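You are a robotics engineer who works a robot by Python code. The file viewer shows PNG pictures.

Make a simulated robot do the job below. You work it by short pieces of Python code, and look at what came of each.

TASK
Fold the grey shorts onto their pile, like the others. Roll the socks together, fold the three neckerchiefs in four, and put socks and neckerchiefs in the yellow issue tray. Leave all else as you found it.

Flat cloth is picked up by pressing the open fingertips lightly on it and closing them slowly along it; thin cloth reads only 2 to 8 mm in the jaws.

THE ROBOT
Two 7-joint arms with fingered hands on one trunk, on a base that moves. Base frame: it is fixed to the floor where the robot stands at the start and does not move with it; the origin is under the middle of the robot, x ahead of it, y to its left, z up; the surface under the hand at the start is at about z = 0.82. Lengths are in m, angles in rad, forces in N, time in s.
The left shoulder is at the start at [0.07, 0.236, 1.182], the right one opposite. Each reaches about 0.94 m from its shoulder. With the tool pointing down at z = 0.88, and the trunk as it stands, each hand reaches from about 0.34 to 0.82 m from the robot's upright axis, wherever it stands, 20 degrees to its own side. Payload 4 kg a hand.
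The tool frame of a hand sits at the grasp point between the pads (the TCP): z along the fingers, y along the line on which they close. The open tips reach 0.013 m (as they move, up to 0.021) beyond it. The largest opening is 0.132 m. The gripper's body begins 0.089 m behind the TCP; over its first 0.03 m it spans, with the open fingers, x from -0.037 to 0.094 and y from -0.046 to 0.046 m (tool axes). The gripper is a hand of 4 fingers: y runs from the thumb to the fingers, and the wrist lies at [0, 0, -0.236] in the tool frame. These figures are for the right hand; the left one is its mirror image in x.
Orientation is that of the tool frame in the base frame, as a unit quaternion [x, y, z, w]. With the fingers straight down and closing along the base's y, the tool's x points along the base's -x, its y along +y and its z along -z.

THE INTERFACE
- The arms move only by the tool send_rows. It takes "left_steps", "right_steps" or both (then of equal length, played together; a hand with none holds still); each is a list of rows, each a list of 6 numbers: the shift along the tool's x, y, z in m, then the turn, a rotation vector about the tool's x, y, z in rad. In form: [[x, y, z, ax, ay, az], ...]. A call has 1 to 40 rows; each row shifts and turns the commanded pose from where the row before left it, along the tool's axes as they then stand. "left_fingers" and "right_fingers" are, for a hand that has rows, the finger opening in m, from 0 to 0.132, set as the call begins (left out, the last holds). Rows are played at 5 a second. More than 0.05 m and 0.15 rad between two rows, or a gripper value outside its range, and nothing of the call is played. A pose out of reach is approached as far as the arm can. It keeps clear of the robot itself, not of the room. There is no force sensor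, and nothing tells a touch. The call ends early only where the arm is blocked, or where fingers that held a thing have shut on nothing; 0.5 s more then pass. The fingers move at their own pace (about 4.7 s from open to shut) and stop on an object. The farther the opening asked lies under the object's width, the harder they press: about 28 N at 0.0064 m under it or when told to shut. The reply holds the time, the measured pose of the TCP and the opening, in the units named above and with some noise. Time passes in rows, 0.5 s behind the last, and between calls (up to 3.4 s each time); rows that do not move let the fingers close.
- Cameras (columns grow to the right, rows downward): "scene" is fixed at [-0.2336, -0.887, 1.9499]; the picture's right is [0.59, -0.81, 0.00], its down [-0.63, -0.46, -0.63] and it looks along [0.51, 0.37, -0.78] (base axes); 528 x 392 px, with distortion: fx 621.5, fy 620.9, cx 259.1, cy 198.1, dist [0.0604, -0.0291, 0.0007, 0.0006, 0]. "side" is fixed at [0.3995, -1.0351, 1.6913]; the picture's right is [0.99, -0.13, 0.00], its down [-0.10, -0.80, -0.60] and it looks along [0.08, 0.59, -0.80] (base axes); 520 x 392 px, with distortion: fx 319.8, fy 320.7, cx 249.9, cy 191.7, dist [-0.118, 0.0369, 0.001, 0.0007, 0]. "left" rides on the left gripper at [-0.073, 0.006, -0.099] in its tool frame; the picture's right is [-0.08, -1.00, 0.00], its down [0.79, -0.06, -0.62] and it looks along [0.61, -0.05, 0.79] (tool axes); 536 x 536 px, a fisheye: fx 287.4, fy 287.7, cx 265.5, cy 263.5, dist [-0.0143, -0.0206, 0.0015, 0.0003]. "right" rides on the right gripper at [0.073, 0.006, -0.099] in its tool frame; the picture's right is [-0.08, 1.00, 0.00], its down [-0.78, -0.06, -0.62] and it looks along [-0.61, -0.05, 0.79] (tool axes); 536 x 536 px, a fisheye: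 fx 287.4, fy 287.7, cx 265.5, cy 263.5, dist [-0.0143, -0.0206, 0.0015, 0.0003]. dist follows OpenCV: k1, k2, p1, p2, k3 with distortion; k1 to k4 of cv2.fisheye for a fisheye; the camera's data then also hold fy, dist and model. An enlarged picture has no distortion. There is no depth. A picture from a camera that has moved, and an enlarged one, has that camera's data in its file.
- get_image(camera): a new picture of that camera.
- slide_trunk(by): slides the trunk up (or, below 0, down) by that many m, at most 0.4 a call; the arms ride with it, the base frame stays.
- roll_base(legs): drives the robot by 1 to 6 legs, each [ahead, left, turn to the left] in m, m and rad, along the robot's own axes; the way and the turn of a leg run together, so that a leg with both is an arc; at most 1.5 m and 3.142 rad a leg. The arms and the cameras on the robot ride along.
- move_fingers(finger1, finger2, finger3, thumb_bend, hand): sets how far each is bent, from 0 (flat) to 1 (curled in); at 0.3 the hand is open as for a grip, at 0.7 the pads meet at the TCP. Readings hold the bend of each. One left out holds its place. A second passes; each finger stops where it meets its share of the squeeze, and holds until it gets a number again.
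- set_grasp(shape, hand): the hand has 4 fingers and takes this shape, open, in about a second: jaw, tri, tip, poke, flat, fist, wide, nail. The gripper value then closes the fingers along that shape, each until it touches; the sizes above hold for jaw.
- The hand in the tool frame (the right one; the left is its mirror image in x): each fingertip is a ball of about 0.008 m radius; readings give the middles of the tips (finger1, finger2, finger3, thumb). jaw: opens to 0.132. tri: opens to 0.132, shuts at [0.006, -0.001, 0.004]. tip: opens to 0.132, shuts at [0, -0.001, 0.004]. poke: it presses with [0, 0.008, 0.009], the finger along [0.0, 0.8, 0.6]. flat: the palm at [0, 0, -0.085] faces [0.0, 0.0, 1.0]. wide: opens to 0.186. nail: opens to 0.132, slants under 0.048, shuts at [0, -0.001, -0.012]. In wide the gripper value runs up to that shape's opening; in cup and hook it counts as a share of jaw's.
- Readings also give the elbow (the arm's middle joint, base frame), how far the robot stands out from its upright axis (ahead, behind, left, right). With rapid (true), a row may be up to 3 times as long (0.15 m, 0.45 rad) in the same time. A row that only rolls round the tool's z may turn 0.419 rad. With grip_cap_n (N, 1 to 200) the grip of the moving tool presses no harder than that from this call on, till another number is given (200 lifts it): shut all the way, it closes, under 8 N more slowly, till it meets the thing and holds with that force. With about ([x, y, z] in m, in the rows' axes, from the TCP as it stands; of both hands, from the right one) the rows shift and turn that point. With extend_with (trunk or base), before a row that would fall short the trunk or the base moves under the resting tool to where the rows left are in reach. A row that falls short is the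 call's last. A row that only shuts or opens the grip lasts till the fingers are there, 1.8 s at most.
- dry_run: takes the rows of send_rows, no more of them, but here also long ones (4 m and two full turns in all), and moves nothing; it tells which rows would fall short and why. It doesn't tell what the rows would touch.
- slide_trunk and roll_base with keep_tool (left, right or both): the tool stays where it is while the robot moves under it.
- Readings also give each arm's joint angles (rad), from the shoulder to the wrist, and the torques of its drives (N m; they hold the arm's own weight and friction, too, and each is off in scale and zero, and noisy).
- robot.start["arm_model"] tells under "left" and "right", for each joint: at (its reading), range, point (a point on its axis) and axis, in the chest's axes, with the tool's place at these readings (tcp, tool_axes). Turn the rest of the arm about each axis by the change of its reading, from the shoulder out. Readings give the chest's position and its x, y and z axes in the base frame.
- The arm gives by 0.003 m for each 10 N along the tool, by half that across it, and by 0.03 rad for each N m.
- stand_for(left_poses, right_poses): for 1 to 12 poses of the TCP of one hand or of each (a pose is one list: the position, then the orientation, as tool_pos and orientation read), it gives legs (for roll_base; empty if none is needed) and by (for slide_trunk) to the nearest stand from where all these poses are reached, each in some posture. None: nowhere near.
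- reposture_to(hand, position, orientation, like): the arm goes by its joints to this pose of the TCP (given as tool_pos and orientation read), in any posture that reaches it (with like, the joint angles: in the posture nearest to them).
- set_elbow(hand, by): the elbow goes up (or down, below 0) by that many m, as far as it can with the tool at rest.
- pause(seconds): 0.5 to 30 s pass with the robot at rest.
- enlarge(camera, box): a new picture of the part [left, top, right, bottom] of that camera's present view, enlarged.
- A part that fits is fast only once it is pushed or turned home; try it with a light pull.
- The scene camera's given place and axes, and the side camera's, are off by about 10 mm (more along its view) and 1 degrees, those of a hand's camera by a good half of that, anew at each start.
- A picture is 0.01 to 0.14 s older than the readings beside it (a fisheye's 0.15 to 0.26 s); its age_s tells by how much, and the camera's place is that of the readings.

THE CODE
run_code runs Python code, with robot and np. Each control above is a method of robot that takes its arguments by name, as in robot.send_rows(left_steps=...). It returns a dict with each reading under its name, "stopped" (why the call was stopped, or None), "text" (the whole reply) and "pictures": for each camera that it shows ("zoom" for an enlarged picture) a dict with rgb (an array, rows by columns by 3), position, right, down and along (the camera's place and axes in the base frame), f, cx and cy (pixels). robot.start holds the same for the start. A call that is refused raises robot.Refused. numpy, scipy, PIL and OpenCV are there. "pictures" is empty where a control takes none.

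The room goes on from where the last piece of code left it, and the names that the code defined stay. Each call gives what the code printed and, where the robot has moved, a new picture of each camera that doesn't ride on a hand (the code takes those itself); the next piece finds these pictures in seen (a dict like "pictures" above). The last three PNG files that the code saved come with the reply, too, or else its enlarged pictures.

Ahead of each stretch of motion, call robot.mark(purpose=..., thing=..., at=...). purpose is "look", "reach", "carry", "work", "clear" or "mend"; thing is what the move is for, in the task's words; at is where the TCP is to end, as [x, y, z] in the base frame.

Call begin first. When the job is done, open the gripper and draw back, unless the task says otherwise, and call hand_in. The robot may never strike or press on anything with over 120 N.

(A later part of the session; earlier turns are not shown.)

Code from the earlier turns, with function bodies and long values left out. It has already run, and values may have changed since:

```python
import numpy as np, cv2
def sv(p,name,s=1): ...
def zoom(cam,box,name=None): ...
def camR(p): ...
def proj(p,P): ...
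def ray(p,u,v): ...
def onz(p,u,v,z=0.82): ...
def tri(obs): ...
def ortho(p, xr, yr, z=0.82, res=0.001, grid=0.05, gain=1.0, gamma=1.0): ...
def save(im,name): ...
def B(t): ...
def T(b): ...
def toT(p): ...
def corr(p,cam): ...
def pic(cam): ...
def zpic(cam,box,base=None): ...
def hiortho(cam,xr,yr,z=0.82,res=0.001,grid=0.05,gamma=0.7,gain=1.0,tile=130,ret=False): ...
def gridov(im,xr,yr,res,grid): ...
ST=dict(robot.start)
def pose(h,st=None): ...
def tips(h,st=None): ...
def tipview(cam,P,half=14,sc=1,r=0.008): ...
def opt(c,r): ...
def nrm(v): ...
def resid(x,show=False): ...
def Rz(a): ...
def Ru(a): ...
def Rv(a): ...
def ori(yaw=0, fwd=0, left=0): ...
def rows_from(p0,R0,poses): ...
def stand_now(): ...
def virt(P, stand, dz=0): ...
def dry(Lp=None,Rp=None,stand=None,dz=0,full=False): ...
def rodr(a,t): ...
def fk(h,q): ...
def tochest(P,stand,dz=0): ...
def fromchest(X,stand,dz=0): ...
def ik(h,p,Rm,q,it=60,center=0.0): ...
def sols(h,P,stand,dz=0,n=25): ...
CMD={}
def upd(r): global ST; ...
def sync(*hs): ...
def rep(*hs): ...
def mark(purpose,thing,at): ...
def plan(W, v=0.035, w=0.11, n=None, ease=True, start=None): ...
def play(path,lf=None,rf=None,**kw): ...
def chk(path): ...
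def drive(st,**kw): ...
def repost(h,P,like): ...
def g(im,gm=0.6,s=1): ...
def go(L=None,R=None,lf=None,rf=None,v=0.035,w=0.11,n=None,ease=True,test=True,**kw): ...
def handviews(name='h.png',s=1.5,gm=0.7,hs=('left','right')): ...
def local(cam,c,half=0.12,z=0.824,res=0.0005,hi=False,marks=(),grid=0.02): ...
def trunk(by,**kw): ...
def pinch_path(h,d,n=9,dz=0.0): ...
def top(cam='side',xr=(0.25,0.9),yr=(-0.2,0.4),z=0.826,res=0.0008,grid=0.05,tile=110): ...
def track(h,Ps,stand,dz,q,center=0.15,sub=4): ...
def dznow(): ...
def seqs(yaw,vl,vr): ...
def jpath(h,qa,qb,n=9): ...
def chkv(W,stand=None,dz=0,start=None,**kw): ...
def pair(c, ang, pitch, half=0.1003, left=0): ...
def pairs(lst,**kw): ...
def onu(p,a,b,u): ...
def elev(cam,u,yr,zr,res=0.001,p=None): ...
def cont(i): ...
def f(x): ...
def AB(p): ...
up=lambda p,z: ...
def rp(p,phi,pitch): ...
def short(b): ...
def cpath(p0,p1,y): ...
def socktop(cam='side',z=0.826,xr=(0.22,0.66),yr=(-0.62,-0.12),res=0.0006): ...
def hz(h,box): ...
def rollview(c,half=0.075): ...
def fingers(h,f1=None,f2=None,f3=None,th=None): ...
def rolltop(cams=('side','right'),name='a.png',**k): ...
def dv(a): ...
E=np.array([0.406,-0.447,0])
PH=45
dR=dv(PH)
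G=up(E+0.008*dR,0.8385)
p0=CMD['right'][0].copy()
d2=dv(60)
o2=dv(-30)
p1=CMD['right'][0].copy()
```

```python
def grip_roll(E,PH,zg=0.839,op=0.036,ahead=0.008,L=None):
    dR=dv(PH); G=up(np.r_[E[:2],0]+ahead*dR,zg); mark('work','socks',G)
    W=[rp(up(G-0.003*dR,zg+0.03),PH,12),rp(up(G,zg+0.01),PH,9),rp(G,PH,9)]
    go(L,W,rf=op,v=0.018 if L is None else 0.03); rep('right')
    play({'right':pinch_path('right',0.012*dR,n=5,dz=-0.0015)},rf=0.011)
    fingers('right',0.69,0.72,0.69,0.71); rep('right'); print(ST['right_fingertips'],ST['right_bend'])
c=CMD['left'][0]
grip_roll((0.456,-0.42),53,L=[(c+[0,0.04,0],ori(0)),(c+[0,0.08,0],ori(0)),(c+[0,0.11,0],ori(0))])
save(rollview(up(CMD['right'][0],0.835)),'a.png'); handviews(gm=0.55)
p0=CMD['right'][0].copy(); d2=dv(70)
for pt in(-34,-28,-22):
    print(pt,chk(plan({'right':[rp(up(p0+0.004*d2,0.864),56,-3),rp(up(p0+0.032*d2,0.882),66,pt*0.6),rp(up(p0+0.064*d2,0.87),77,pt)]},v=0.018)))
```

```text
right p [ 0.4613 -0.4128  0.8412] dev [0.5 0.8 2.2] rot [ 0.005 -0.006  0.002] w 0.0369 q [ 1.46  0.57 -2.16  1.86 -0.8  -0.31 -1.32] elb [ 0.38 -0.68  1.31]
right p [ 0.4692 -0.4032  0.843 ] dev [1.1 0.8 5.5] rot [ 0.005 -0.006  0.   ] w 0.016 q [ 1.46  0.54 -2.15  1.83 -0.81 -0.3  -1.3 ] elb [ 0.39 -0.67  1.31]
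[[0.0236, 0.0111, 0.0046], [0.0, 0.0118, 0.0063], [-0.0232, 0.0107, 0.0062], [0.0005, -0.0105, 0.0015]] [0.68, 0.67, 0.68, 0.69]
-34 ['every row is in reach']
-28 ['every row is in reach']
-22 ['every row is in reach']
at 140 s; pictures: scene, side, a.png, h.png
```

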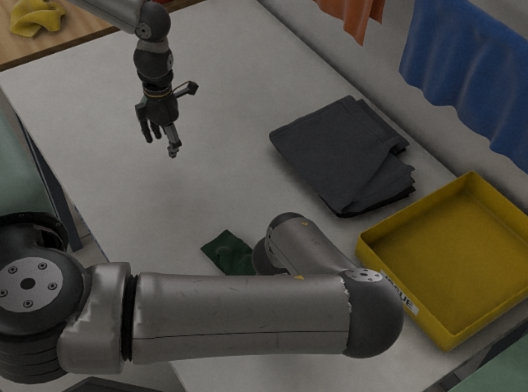

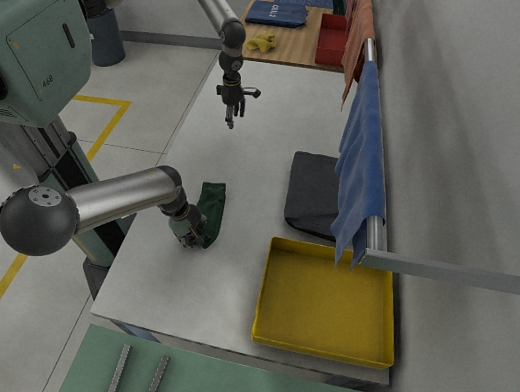

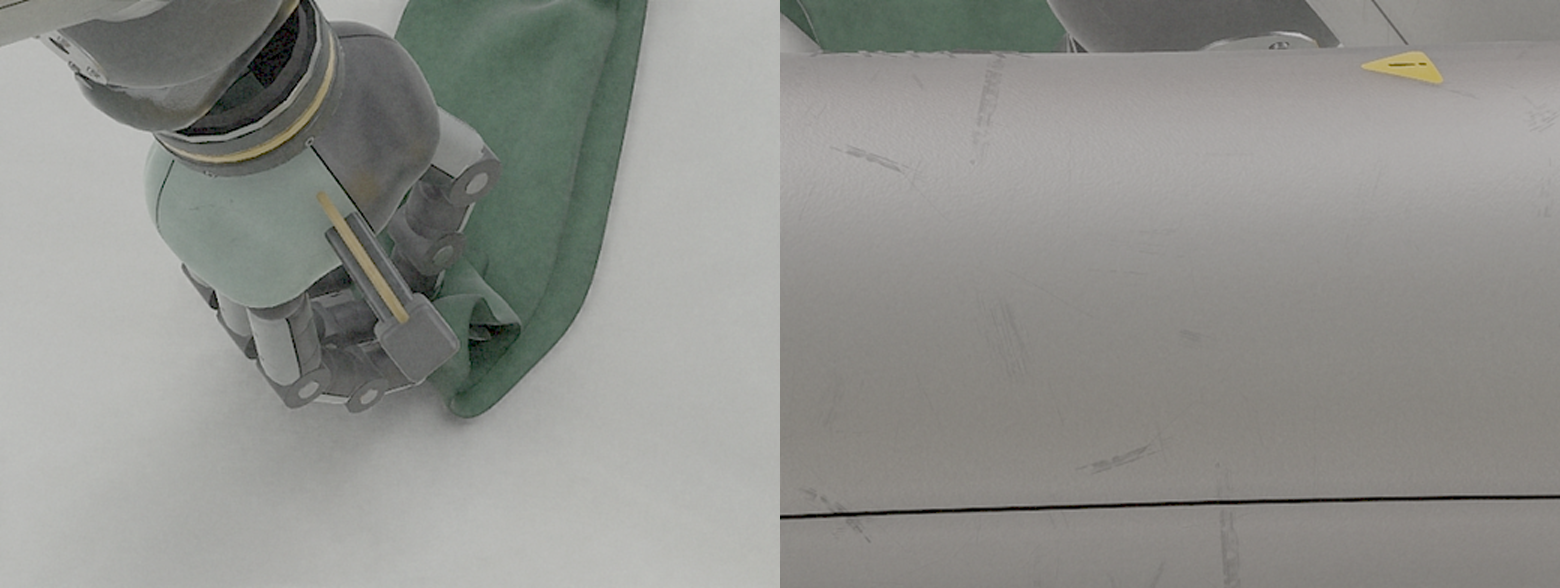

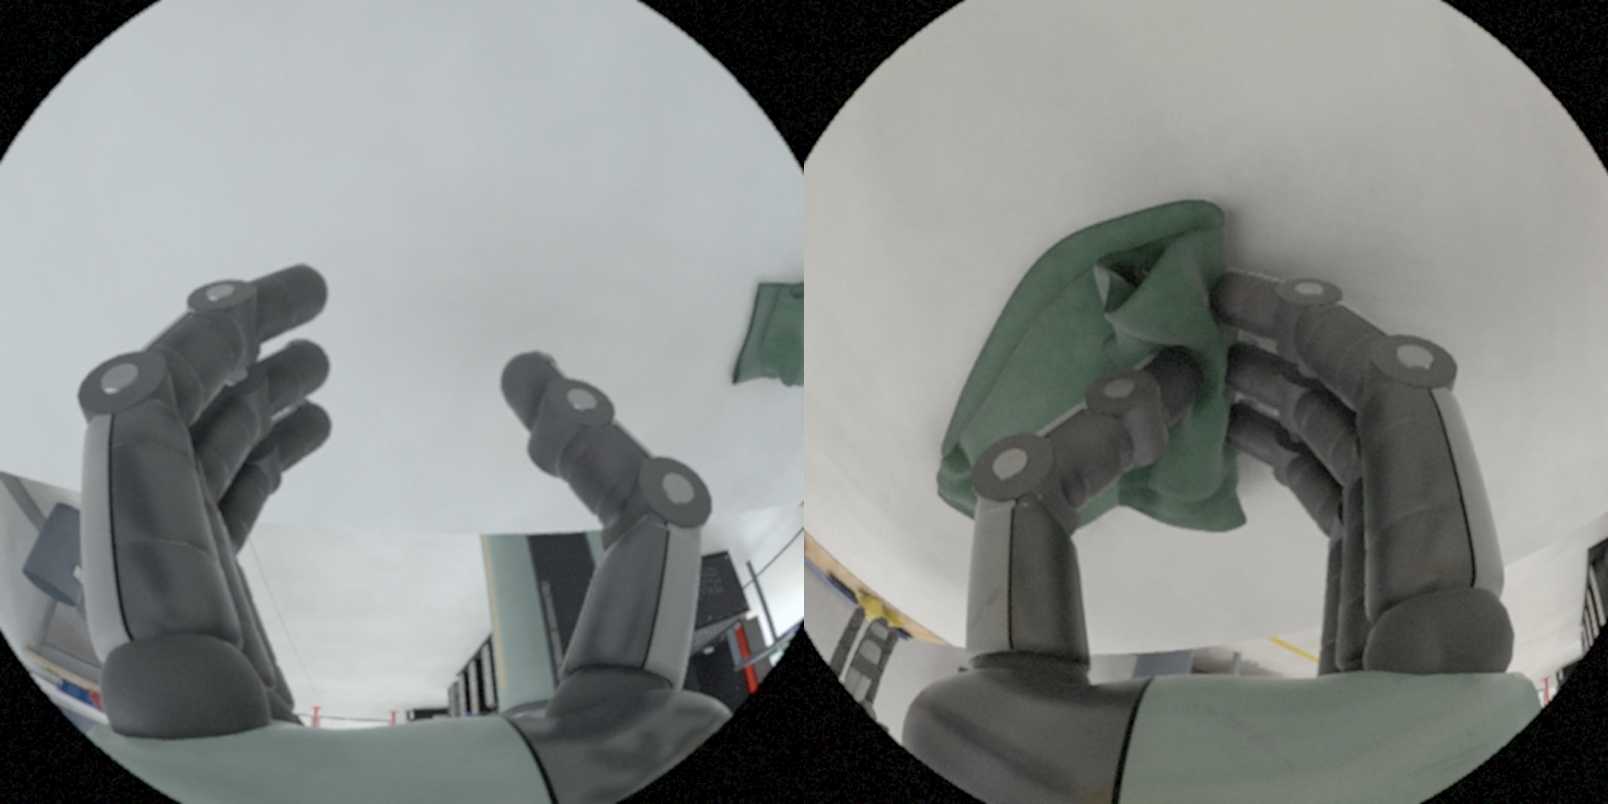

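```python
mark('work','socks',up(p0+0.062*d2,0.868))
r=go(R=[rp(up(p0+0.004*d2,0.864),56,-3),rp(up(p0+0.032*d2,0.88),66,-20),rp(up(p0+0.062*d2,0.868),77,-34)],v=0.018); rep('right')
save(rollview(up(p0+0.04*d2,0.835)),'b.png')
def lay_roll(PH,zl=0.866,rise=True):
    p1=CMD['right'][0].copy(); d=dv(PH)
    go(R=[rp(up(p1+0.012*d,zl+0.001),PH,-14),rp(up(p1+0.027*d,zl),PH,6)],rf=0.04,n=8,ease=False)
    if rise: go(R=[rp(up(p1+0.018*d,zl+0.022),PH,10),rp(up(p1-0.02*d,zl+0.027),PH,16)],v=0.02)
    rep('right')
lay_roll(77)
save(rollview(up(p0+0.04*d2,0.835)),'c.png'); rolltop(z=0.838,xr=(0.36,0.58),yr=(-0.45,-0.13))
```

```text
right p [ 0.4904 -0.3452  0.867 ] dev [ 1.1  0.6 -1. ] rot [-0.002  0.    -0.002] w 0.0166 q [ 1.4  -0.39 -2.42  0.87 -1.47  0.34 -1.67] elb [ 0.39 -0.37  1.29]
right p [ 0.4847 -0.366   0.8917] dev [-0.1 -0.7 -1.3] rot [-0.001  0.001  0.   ] w 0.0401 q [ 1.56  0.55 -2.15  1.85 -0.72 -0.13 -1.7 ] elb [ 0.39 -0.68  1.35]
at 148 s; pictures: scene, side, b.png, c.png, a.png
```

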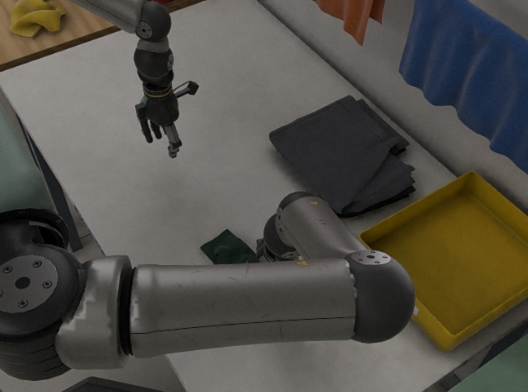

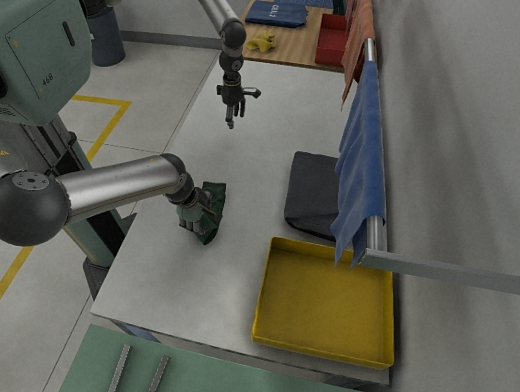

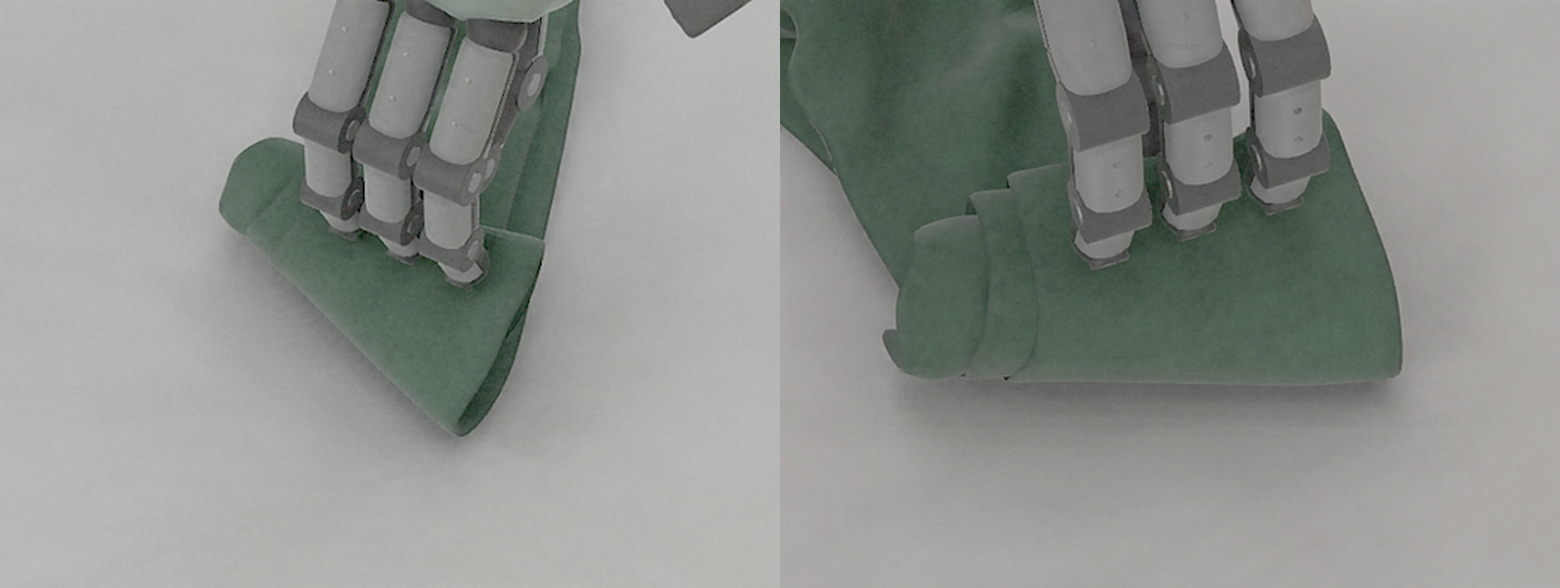

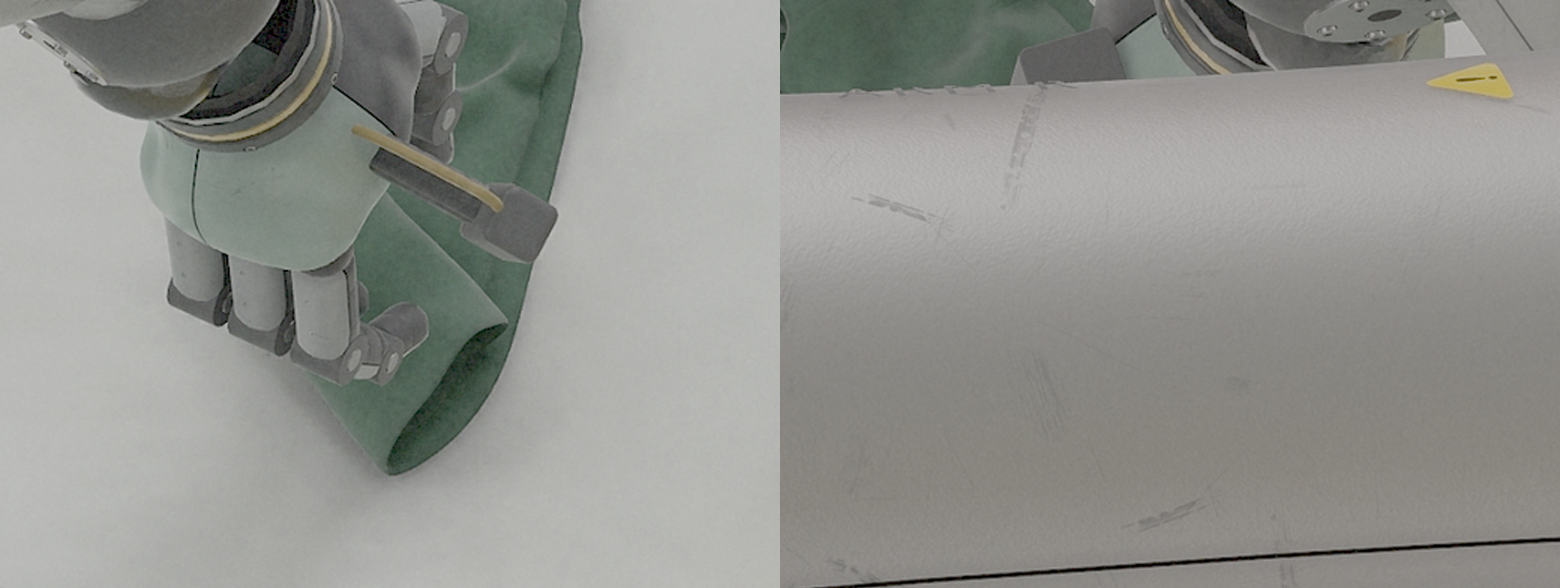

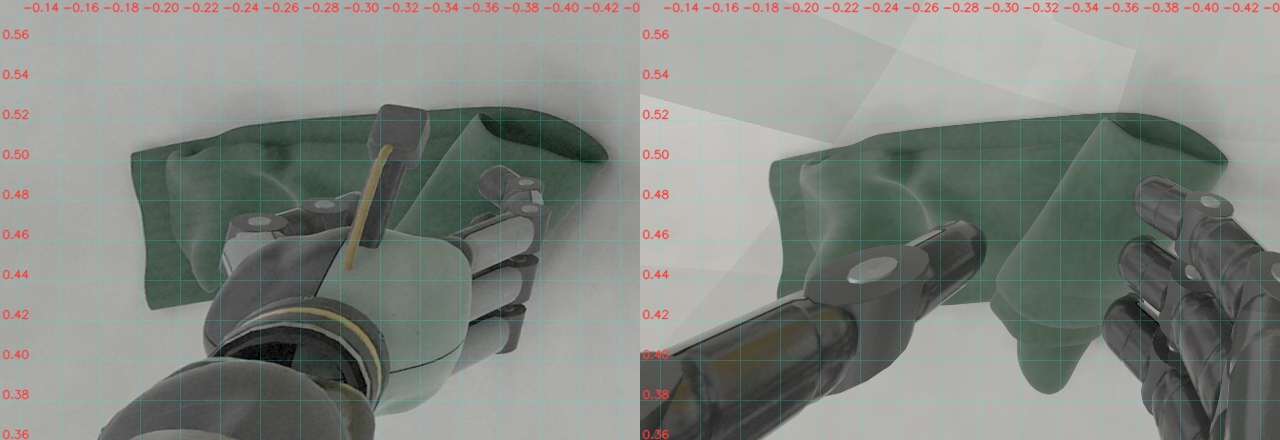

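```python
save(np.hstack([g(hz('right',[130,90,390,350])['rgb'],0.5,1.5),g(hz('left',[440,160,536,290])['rgb'],0.5,1.5)[:804]]),'a.png')
handviews(gm=0.55)
```

```text
at 148 s; pictures: a.png, h.png
```

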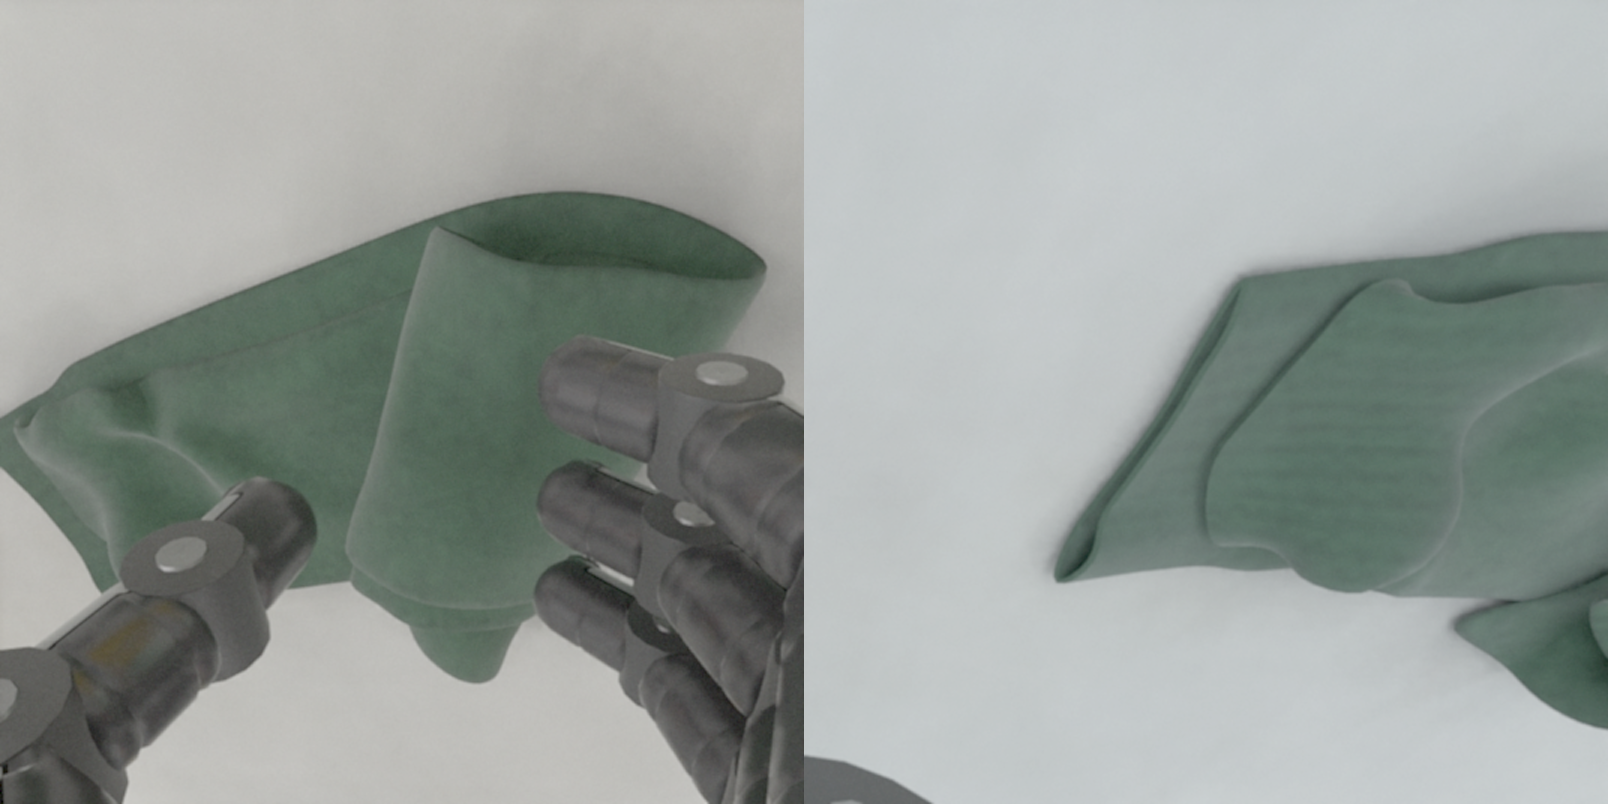

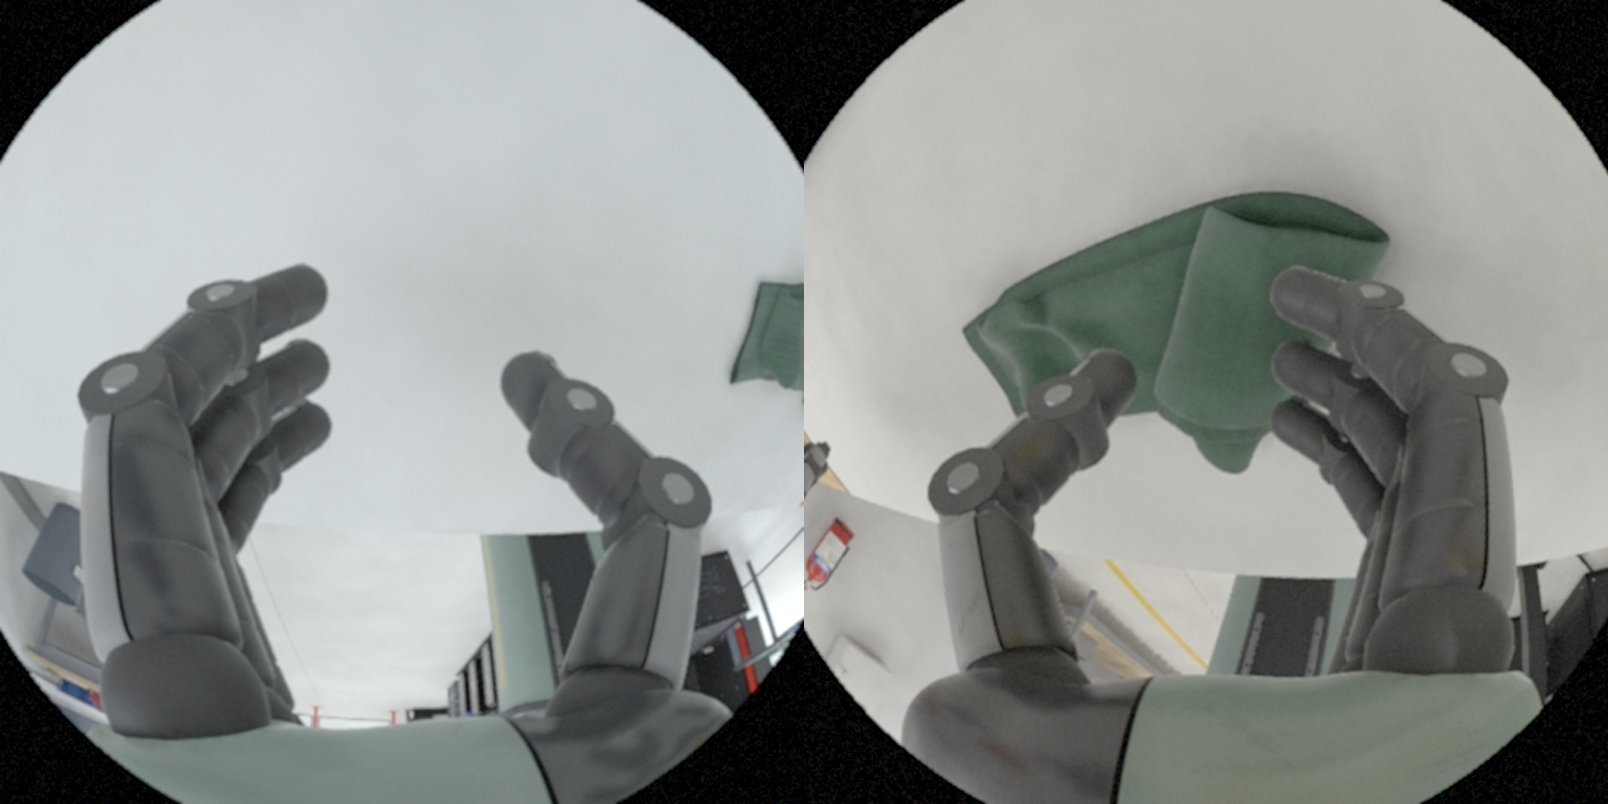

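```python
def grip_roll(E,PH,zg=0.843,op=0.04,ahead=0.008,pt=20):
    dR=dv(PH); G=up(np.r_[E[:2],0]+ahead*dR,zg); mark('work','socks',G)
    W=[rp(up(G-0.006*dR,zg+0.03),PH,pt),rp(up(G-0.002*dR,zg+0.01),PH,pt),rp(G,PH,pt)]
    go(None,W,rf=op,v=0.018); rep('right')
    play({'right':[(G+0.012*dR*(i+1)/6+[0,0,-0.004*(i+1)/6],W[-1][1]) for i in range(6)]},rf=0.012)
    fingers('right',0.685,0.71,0.685,0.70); rep('right'); print(ST['right_fingertips'],ST['right_bend'])
grip_roll((0.458,-0.402),58)
save(rollview(up(CMD['right'][0],0.835)),'a.png'); handviews(gm=0.55)
p0=CMD['right'][0].copy(); d2=dv(75)
for pt in(-34,-28,-22):
    print(pt,chk(plan({'right':[rp(up(p0+0.008*d2,0.868),62,4),rp(up(p0+0.048*d2,0.892),74,pt*0.5),rp(up(p0+0.094*d2,0.868),88,pt)]},v=0.018)))
```

```text
right p [ 0.4628 -0.3954  0.8443] dev [ 0.6 -0.2  1.3] rot [-0.    -0.002  0.003] w 0.0401 q [ 1.4   0.68 -2.16  1.91 -0.56 -0.37 -1.57] elb [ 0.36 -0.72  1.3 ]
right p [ 0.469  -0.3854  0.842 ] dev [ 0.4 -0.4  3. ] rot [ 0.005 -0.005  0.004] w 0.0155 q [ 1.39  0.66 -2.15  1.88 -0.56 -0.36 -1.56] elb [ 0.36 -0.71  1.3 ]
[[0.023, 0.0106, 0.0049], [-0.0005, 0.0108, 0.006], [-0.023, 0.0121, 0.0049], [-0.0006, -0.009, 0.0033]] [0.68, 0.68, 0.68, 0.71]
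-34 ['right hand would fall short: row 11, 12 (row 11: joint 2, 5 at its end (1 is at the shoulder); short by 0.007 m and 0.035 rad; the last pose is in reach with the trunk moved by 0.05 m; with extend_with the robot looks for a place from which the rows are in reach)']
-28 ['every row is in reach']
-22 ['every row is in reach']
at 154 s; pictures: scene, side, a.png, h.png
```

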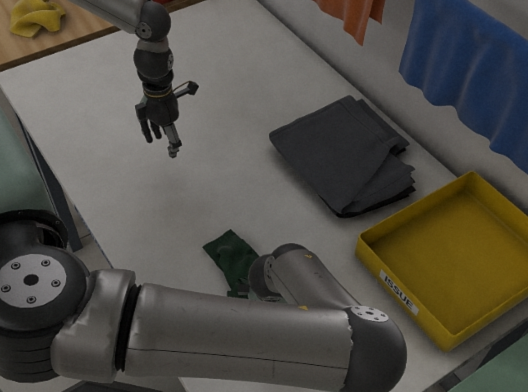

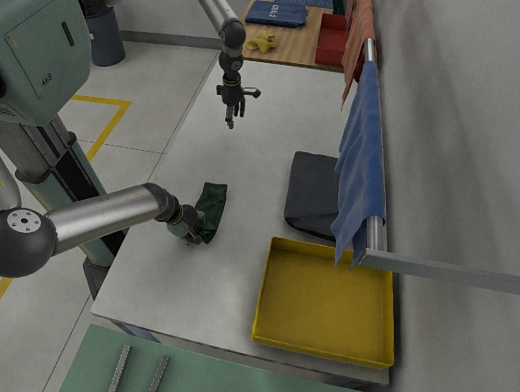

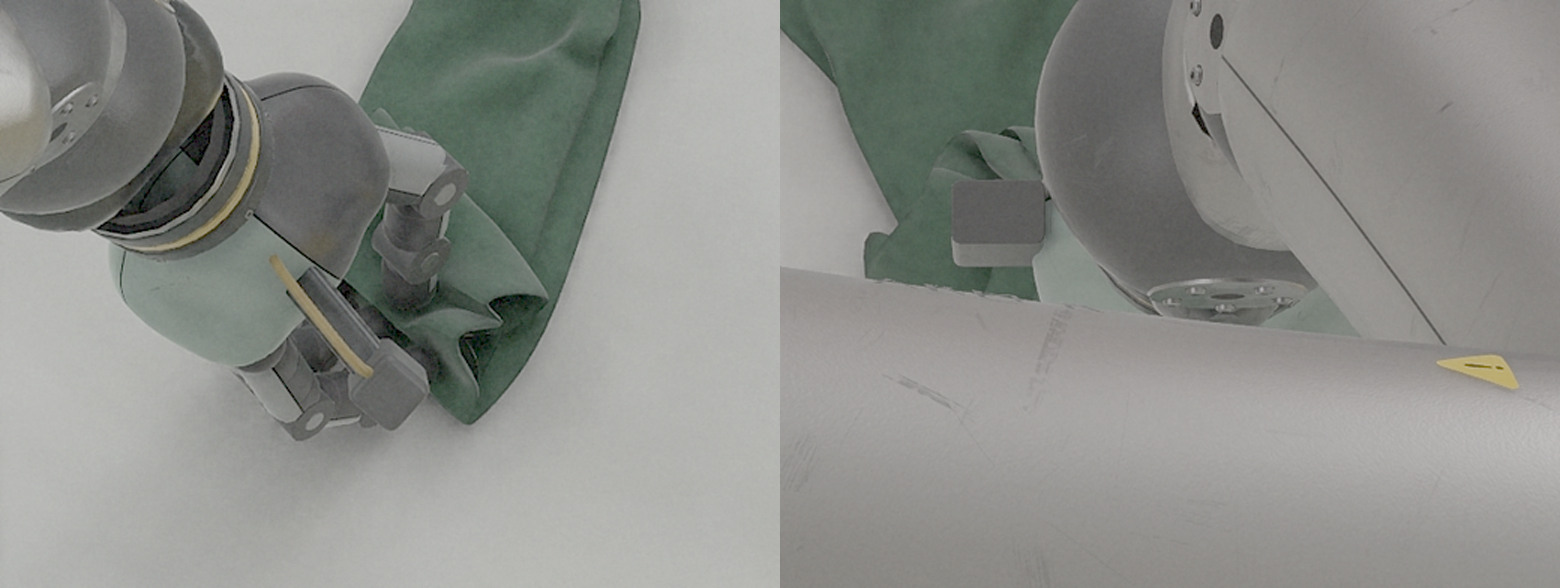

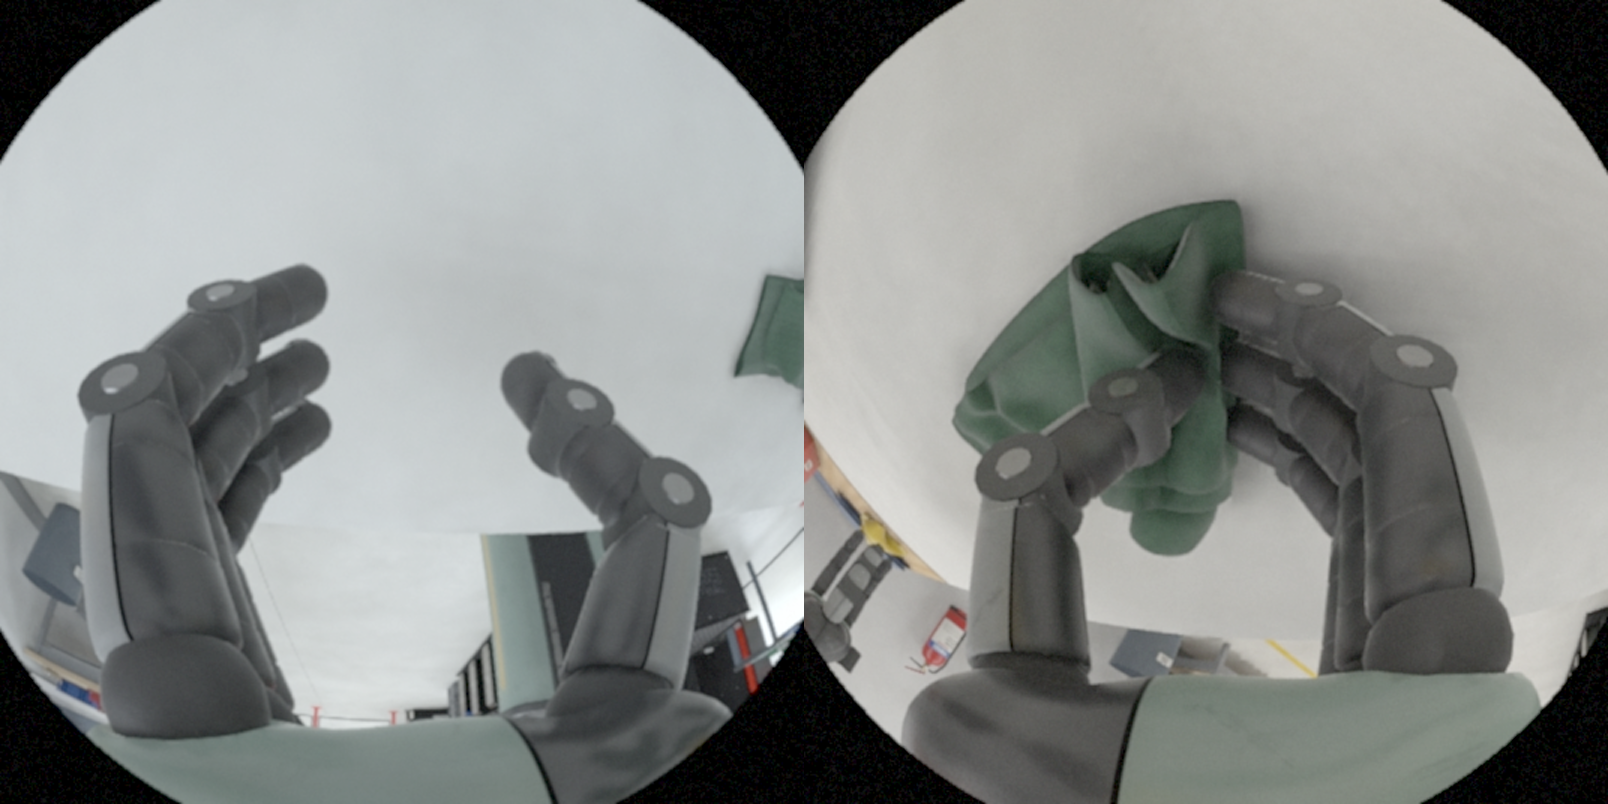

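```python
d2=dv(76)
mark('work','socks',up(p0+0.1*d2,0.862))
r=go(R=[rp(up(p0+0.01*d2,0.868),62,4),rp(up(p0+0.052*d2,0.89),75,-14),rp(up(p0+0.1*d2,0.862),89,-25)],v=0.018); rep('right')
save(rollview(up(p0+0.06*d2,0.835)),'b.png'); handviews(gm=0.55); rolltop(cams=('side','scene'),z=0.838,xr=(0.36,0.58),yr=(-0.45,-0.13))
```

```text
right p [ 0.494  -0.287   0.8616] dev [ 1.2  1.  -0.4] rot [-0.001  0.002  0.001] w 0.0166 q [ 1.46 -0.37 -2.32  1.02 -1.34  0.21 -1.71] elb [ 0.39 -0.37  1.31]
at 156 s; pictures: scene, side, b.png, h.png, a.png
```

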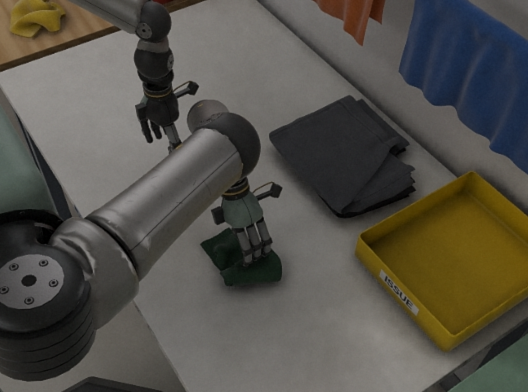

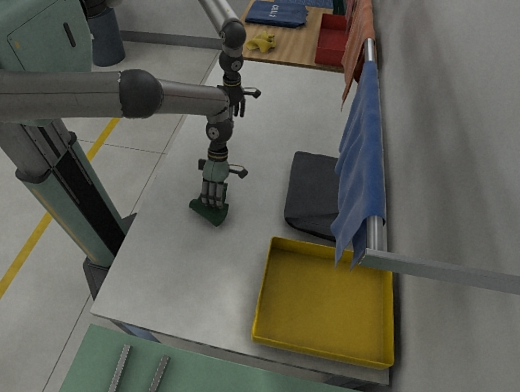

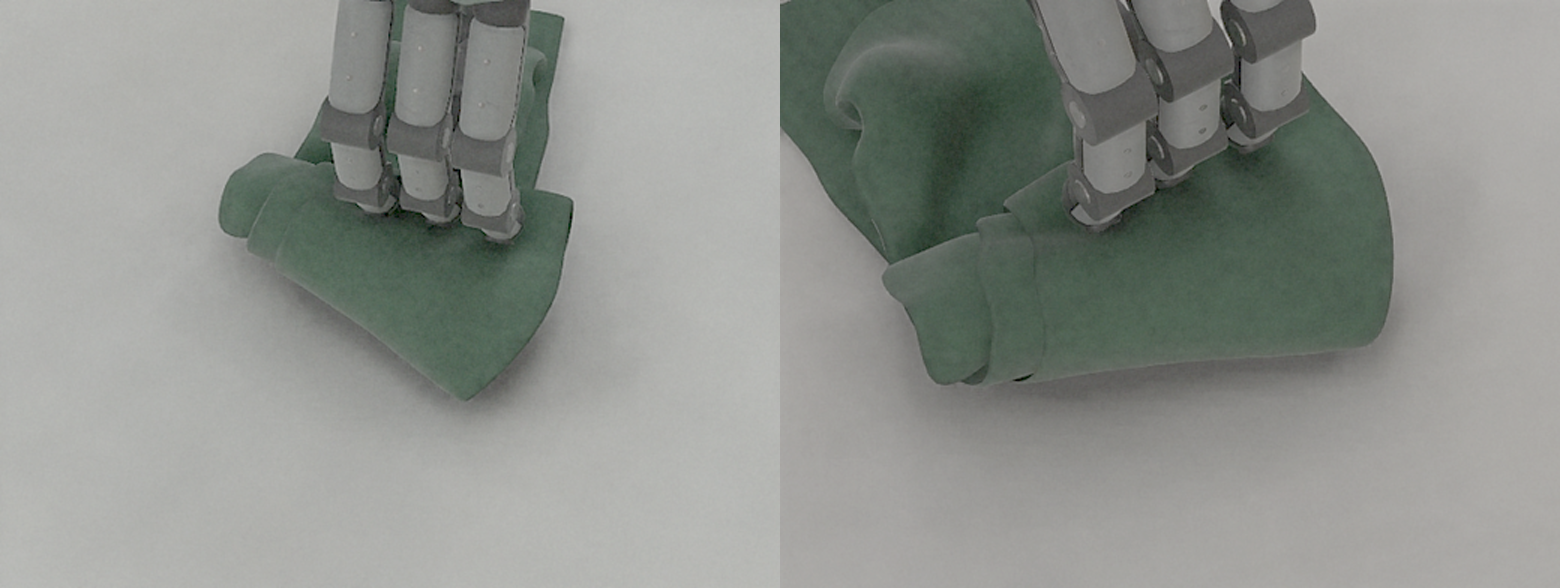

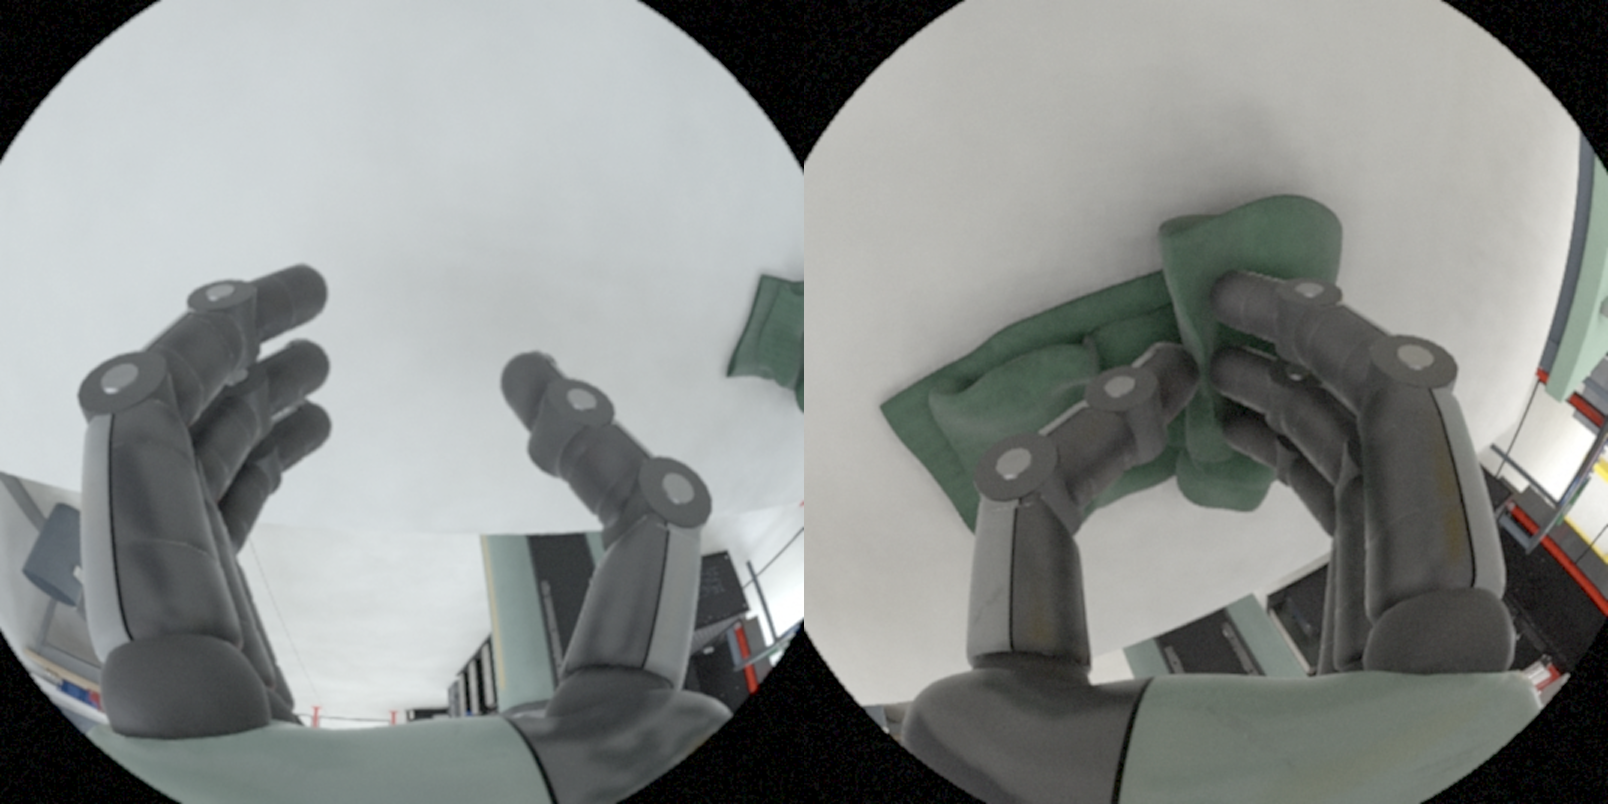

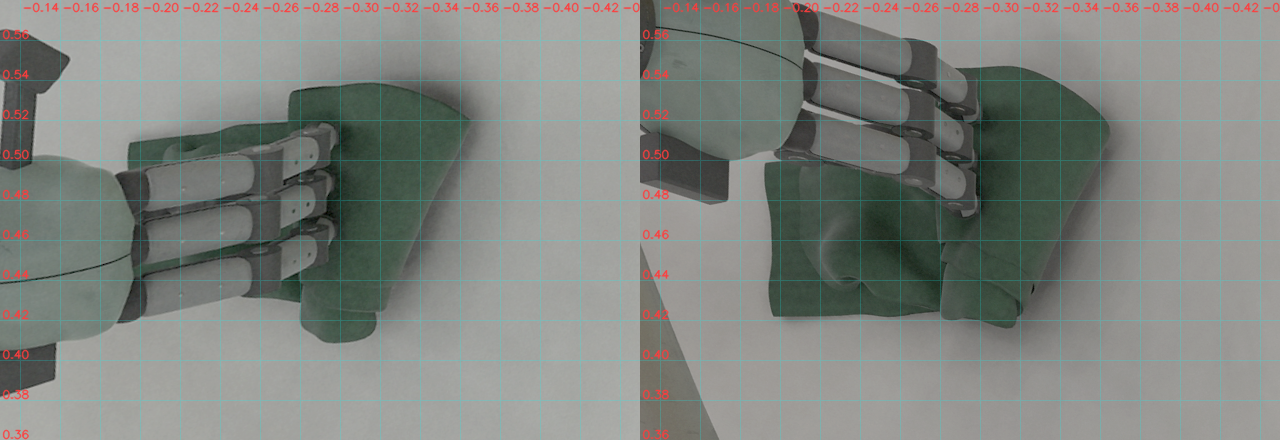

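```python
p1=CMD['right'][0].copy(); d=dv(90)
go(R=[rp(up(p1+0.012*d+[-0.004,0,0],0.864),89,-12),rp(up(p1+0.028*d+[-0.006,0,0],0.863),89,6)],rf=0.04,n=8,ease=False)
go(R=[rp(up(p1+0.02*d+[-0.008,0,0],0.888),86,10),rp(up(p1-0.04*d+[-0.014,0,0],0.895),78,18)],v=0.02); rep('right')
save(rollview(up(p1,0.835)),'c.png'); rolltop(z=0.838,xr=(0.36,0.58),yr=(-0.43,-0.13)); handviews(gm=0.55)
```

```text
right p [ 0.479  -0.3277  0.8946] dev [ 0.2  0.3 -0.4] rot [-0.002 -0.005 -0.001] w 0.0401 q [ 1.53  0.5  -2.11  1.85 -0.72 -0.17 -1.67] elb [ 0.4  -0.66  1.34]
at 160 s; pictures: scene, side, c.png, a.png, h.png
```

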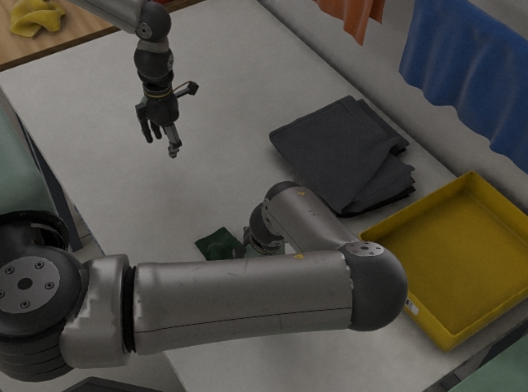

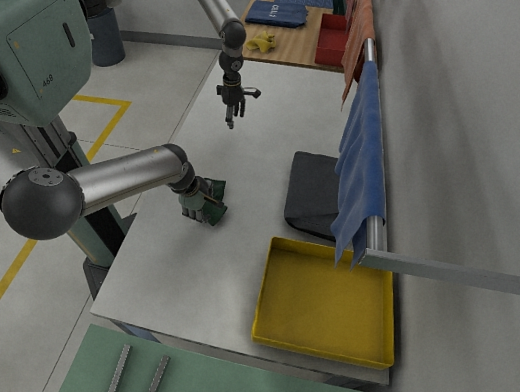

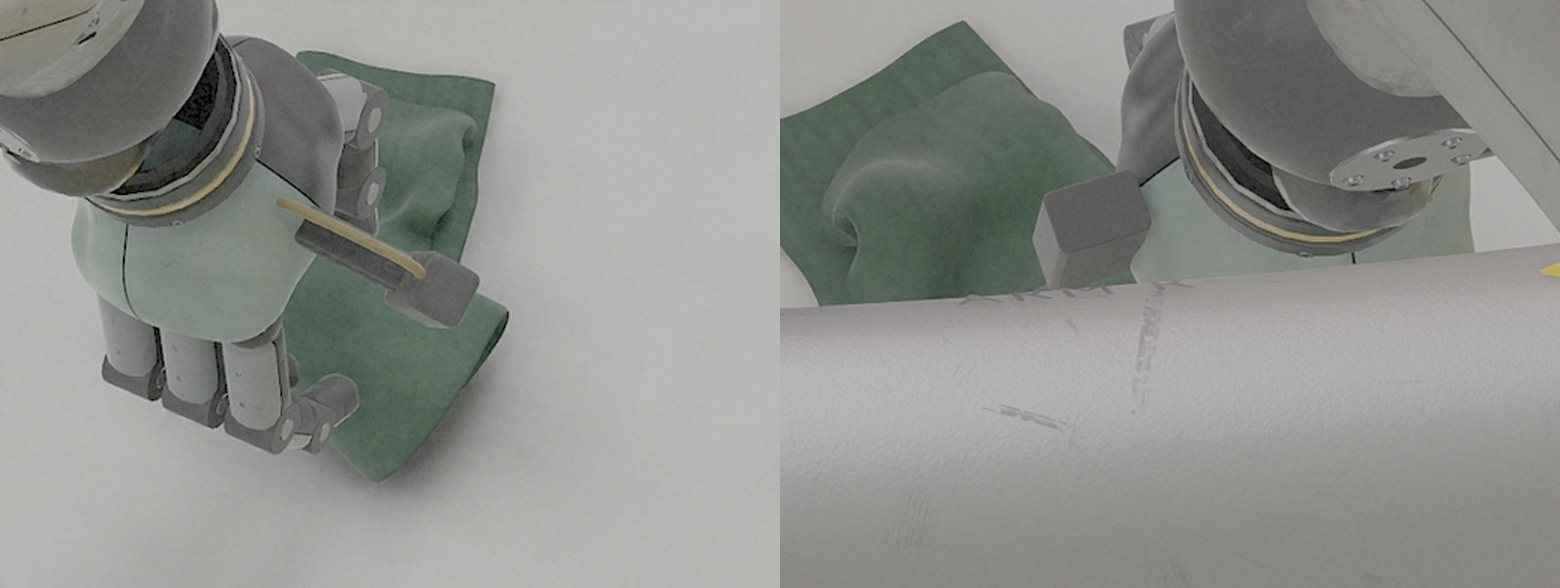

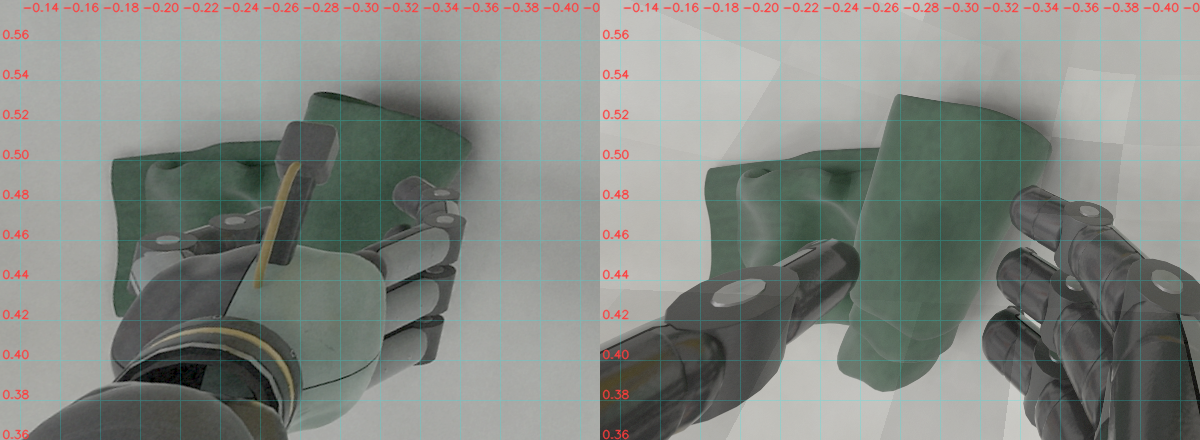

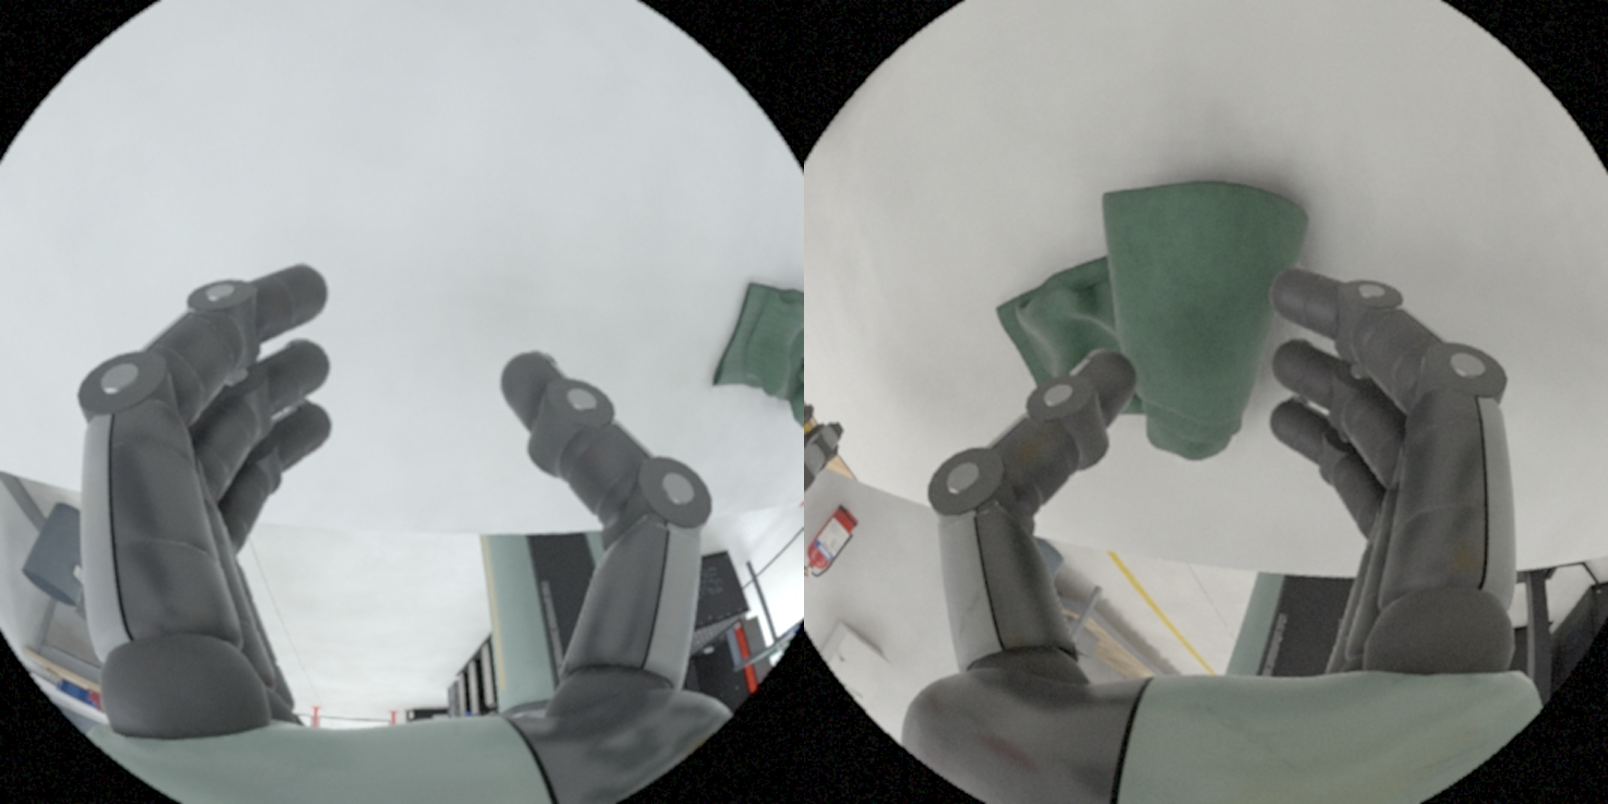

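```python
grip_roll((0.466,-0.336),68,op=0.044,ahead=0.01)
save(rollview(up(CMD['right'][0],0.835)),'a.png'); handviews(gm=0.55)
p0=CMD['right'][0].copy(); d2=dv(88)
for pt in(-25,-18,-10):
    print(pt,chk(plan({'right':[rp(up(p0+0.01*d2,0.87),72,4),rp(up(p0+0.056*d2,0.894),86,pt*0.5),rp(up(p0+0.108*d2,0.864),100,pt)]},v=0.018)))
```

```text
right p [ 0.4702 -0.3271  0.8446] dev [ 0.4 -0.3  1.6] rot [ 0.     0.002 -0.003] w 0.0439 q [ 1.4   0.5  -2.12  1.81 -0.62 -0.3  -1.6 ] elb [ 0.39 -0.66  1.3 ]
right p [ 0.4756 -0.3154  0.8432] dev [1.3 0.2 4.2] rot [ 0.006 -0.005 -0.002] w 0.0185 q [ 1.4   0.47 -2.12  1.78 -0.61 -0.29 -1.59] elb [ 0.39 -0.65  1.3 ]
[[0.0224, 0.0123, 0.0049], [-0.0005, 0.0142, 0.0068], [-0.0229, 0.0131, 0.0061], [0.0001, -0.0127, 0.0034]] [0.68, 0.66, 0.66, 0.68]
-25 ['right hand would fall short: row 10, 11 (row 10: joint 2, 5 at its end (1 is at the shoulder); short by 0.013 m and 0.07 rad; no clear posture reaches the last pose from here; it does with the base 0.071 m ahead and 0.071 to the left; it does with the tool turned by [0.262, -0.052, 0.0] rad about the base axes; with extend_with the robot looks for a place from which the rows are in reach)']
-18 ['every row is in reach']
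-10 ['every row is in reach']
at 165 s; pictures: scene, side, a.png, h.png
```

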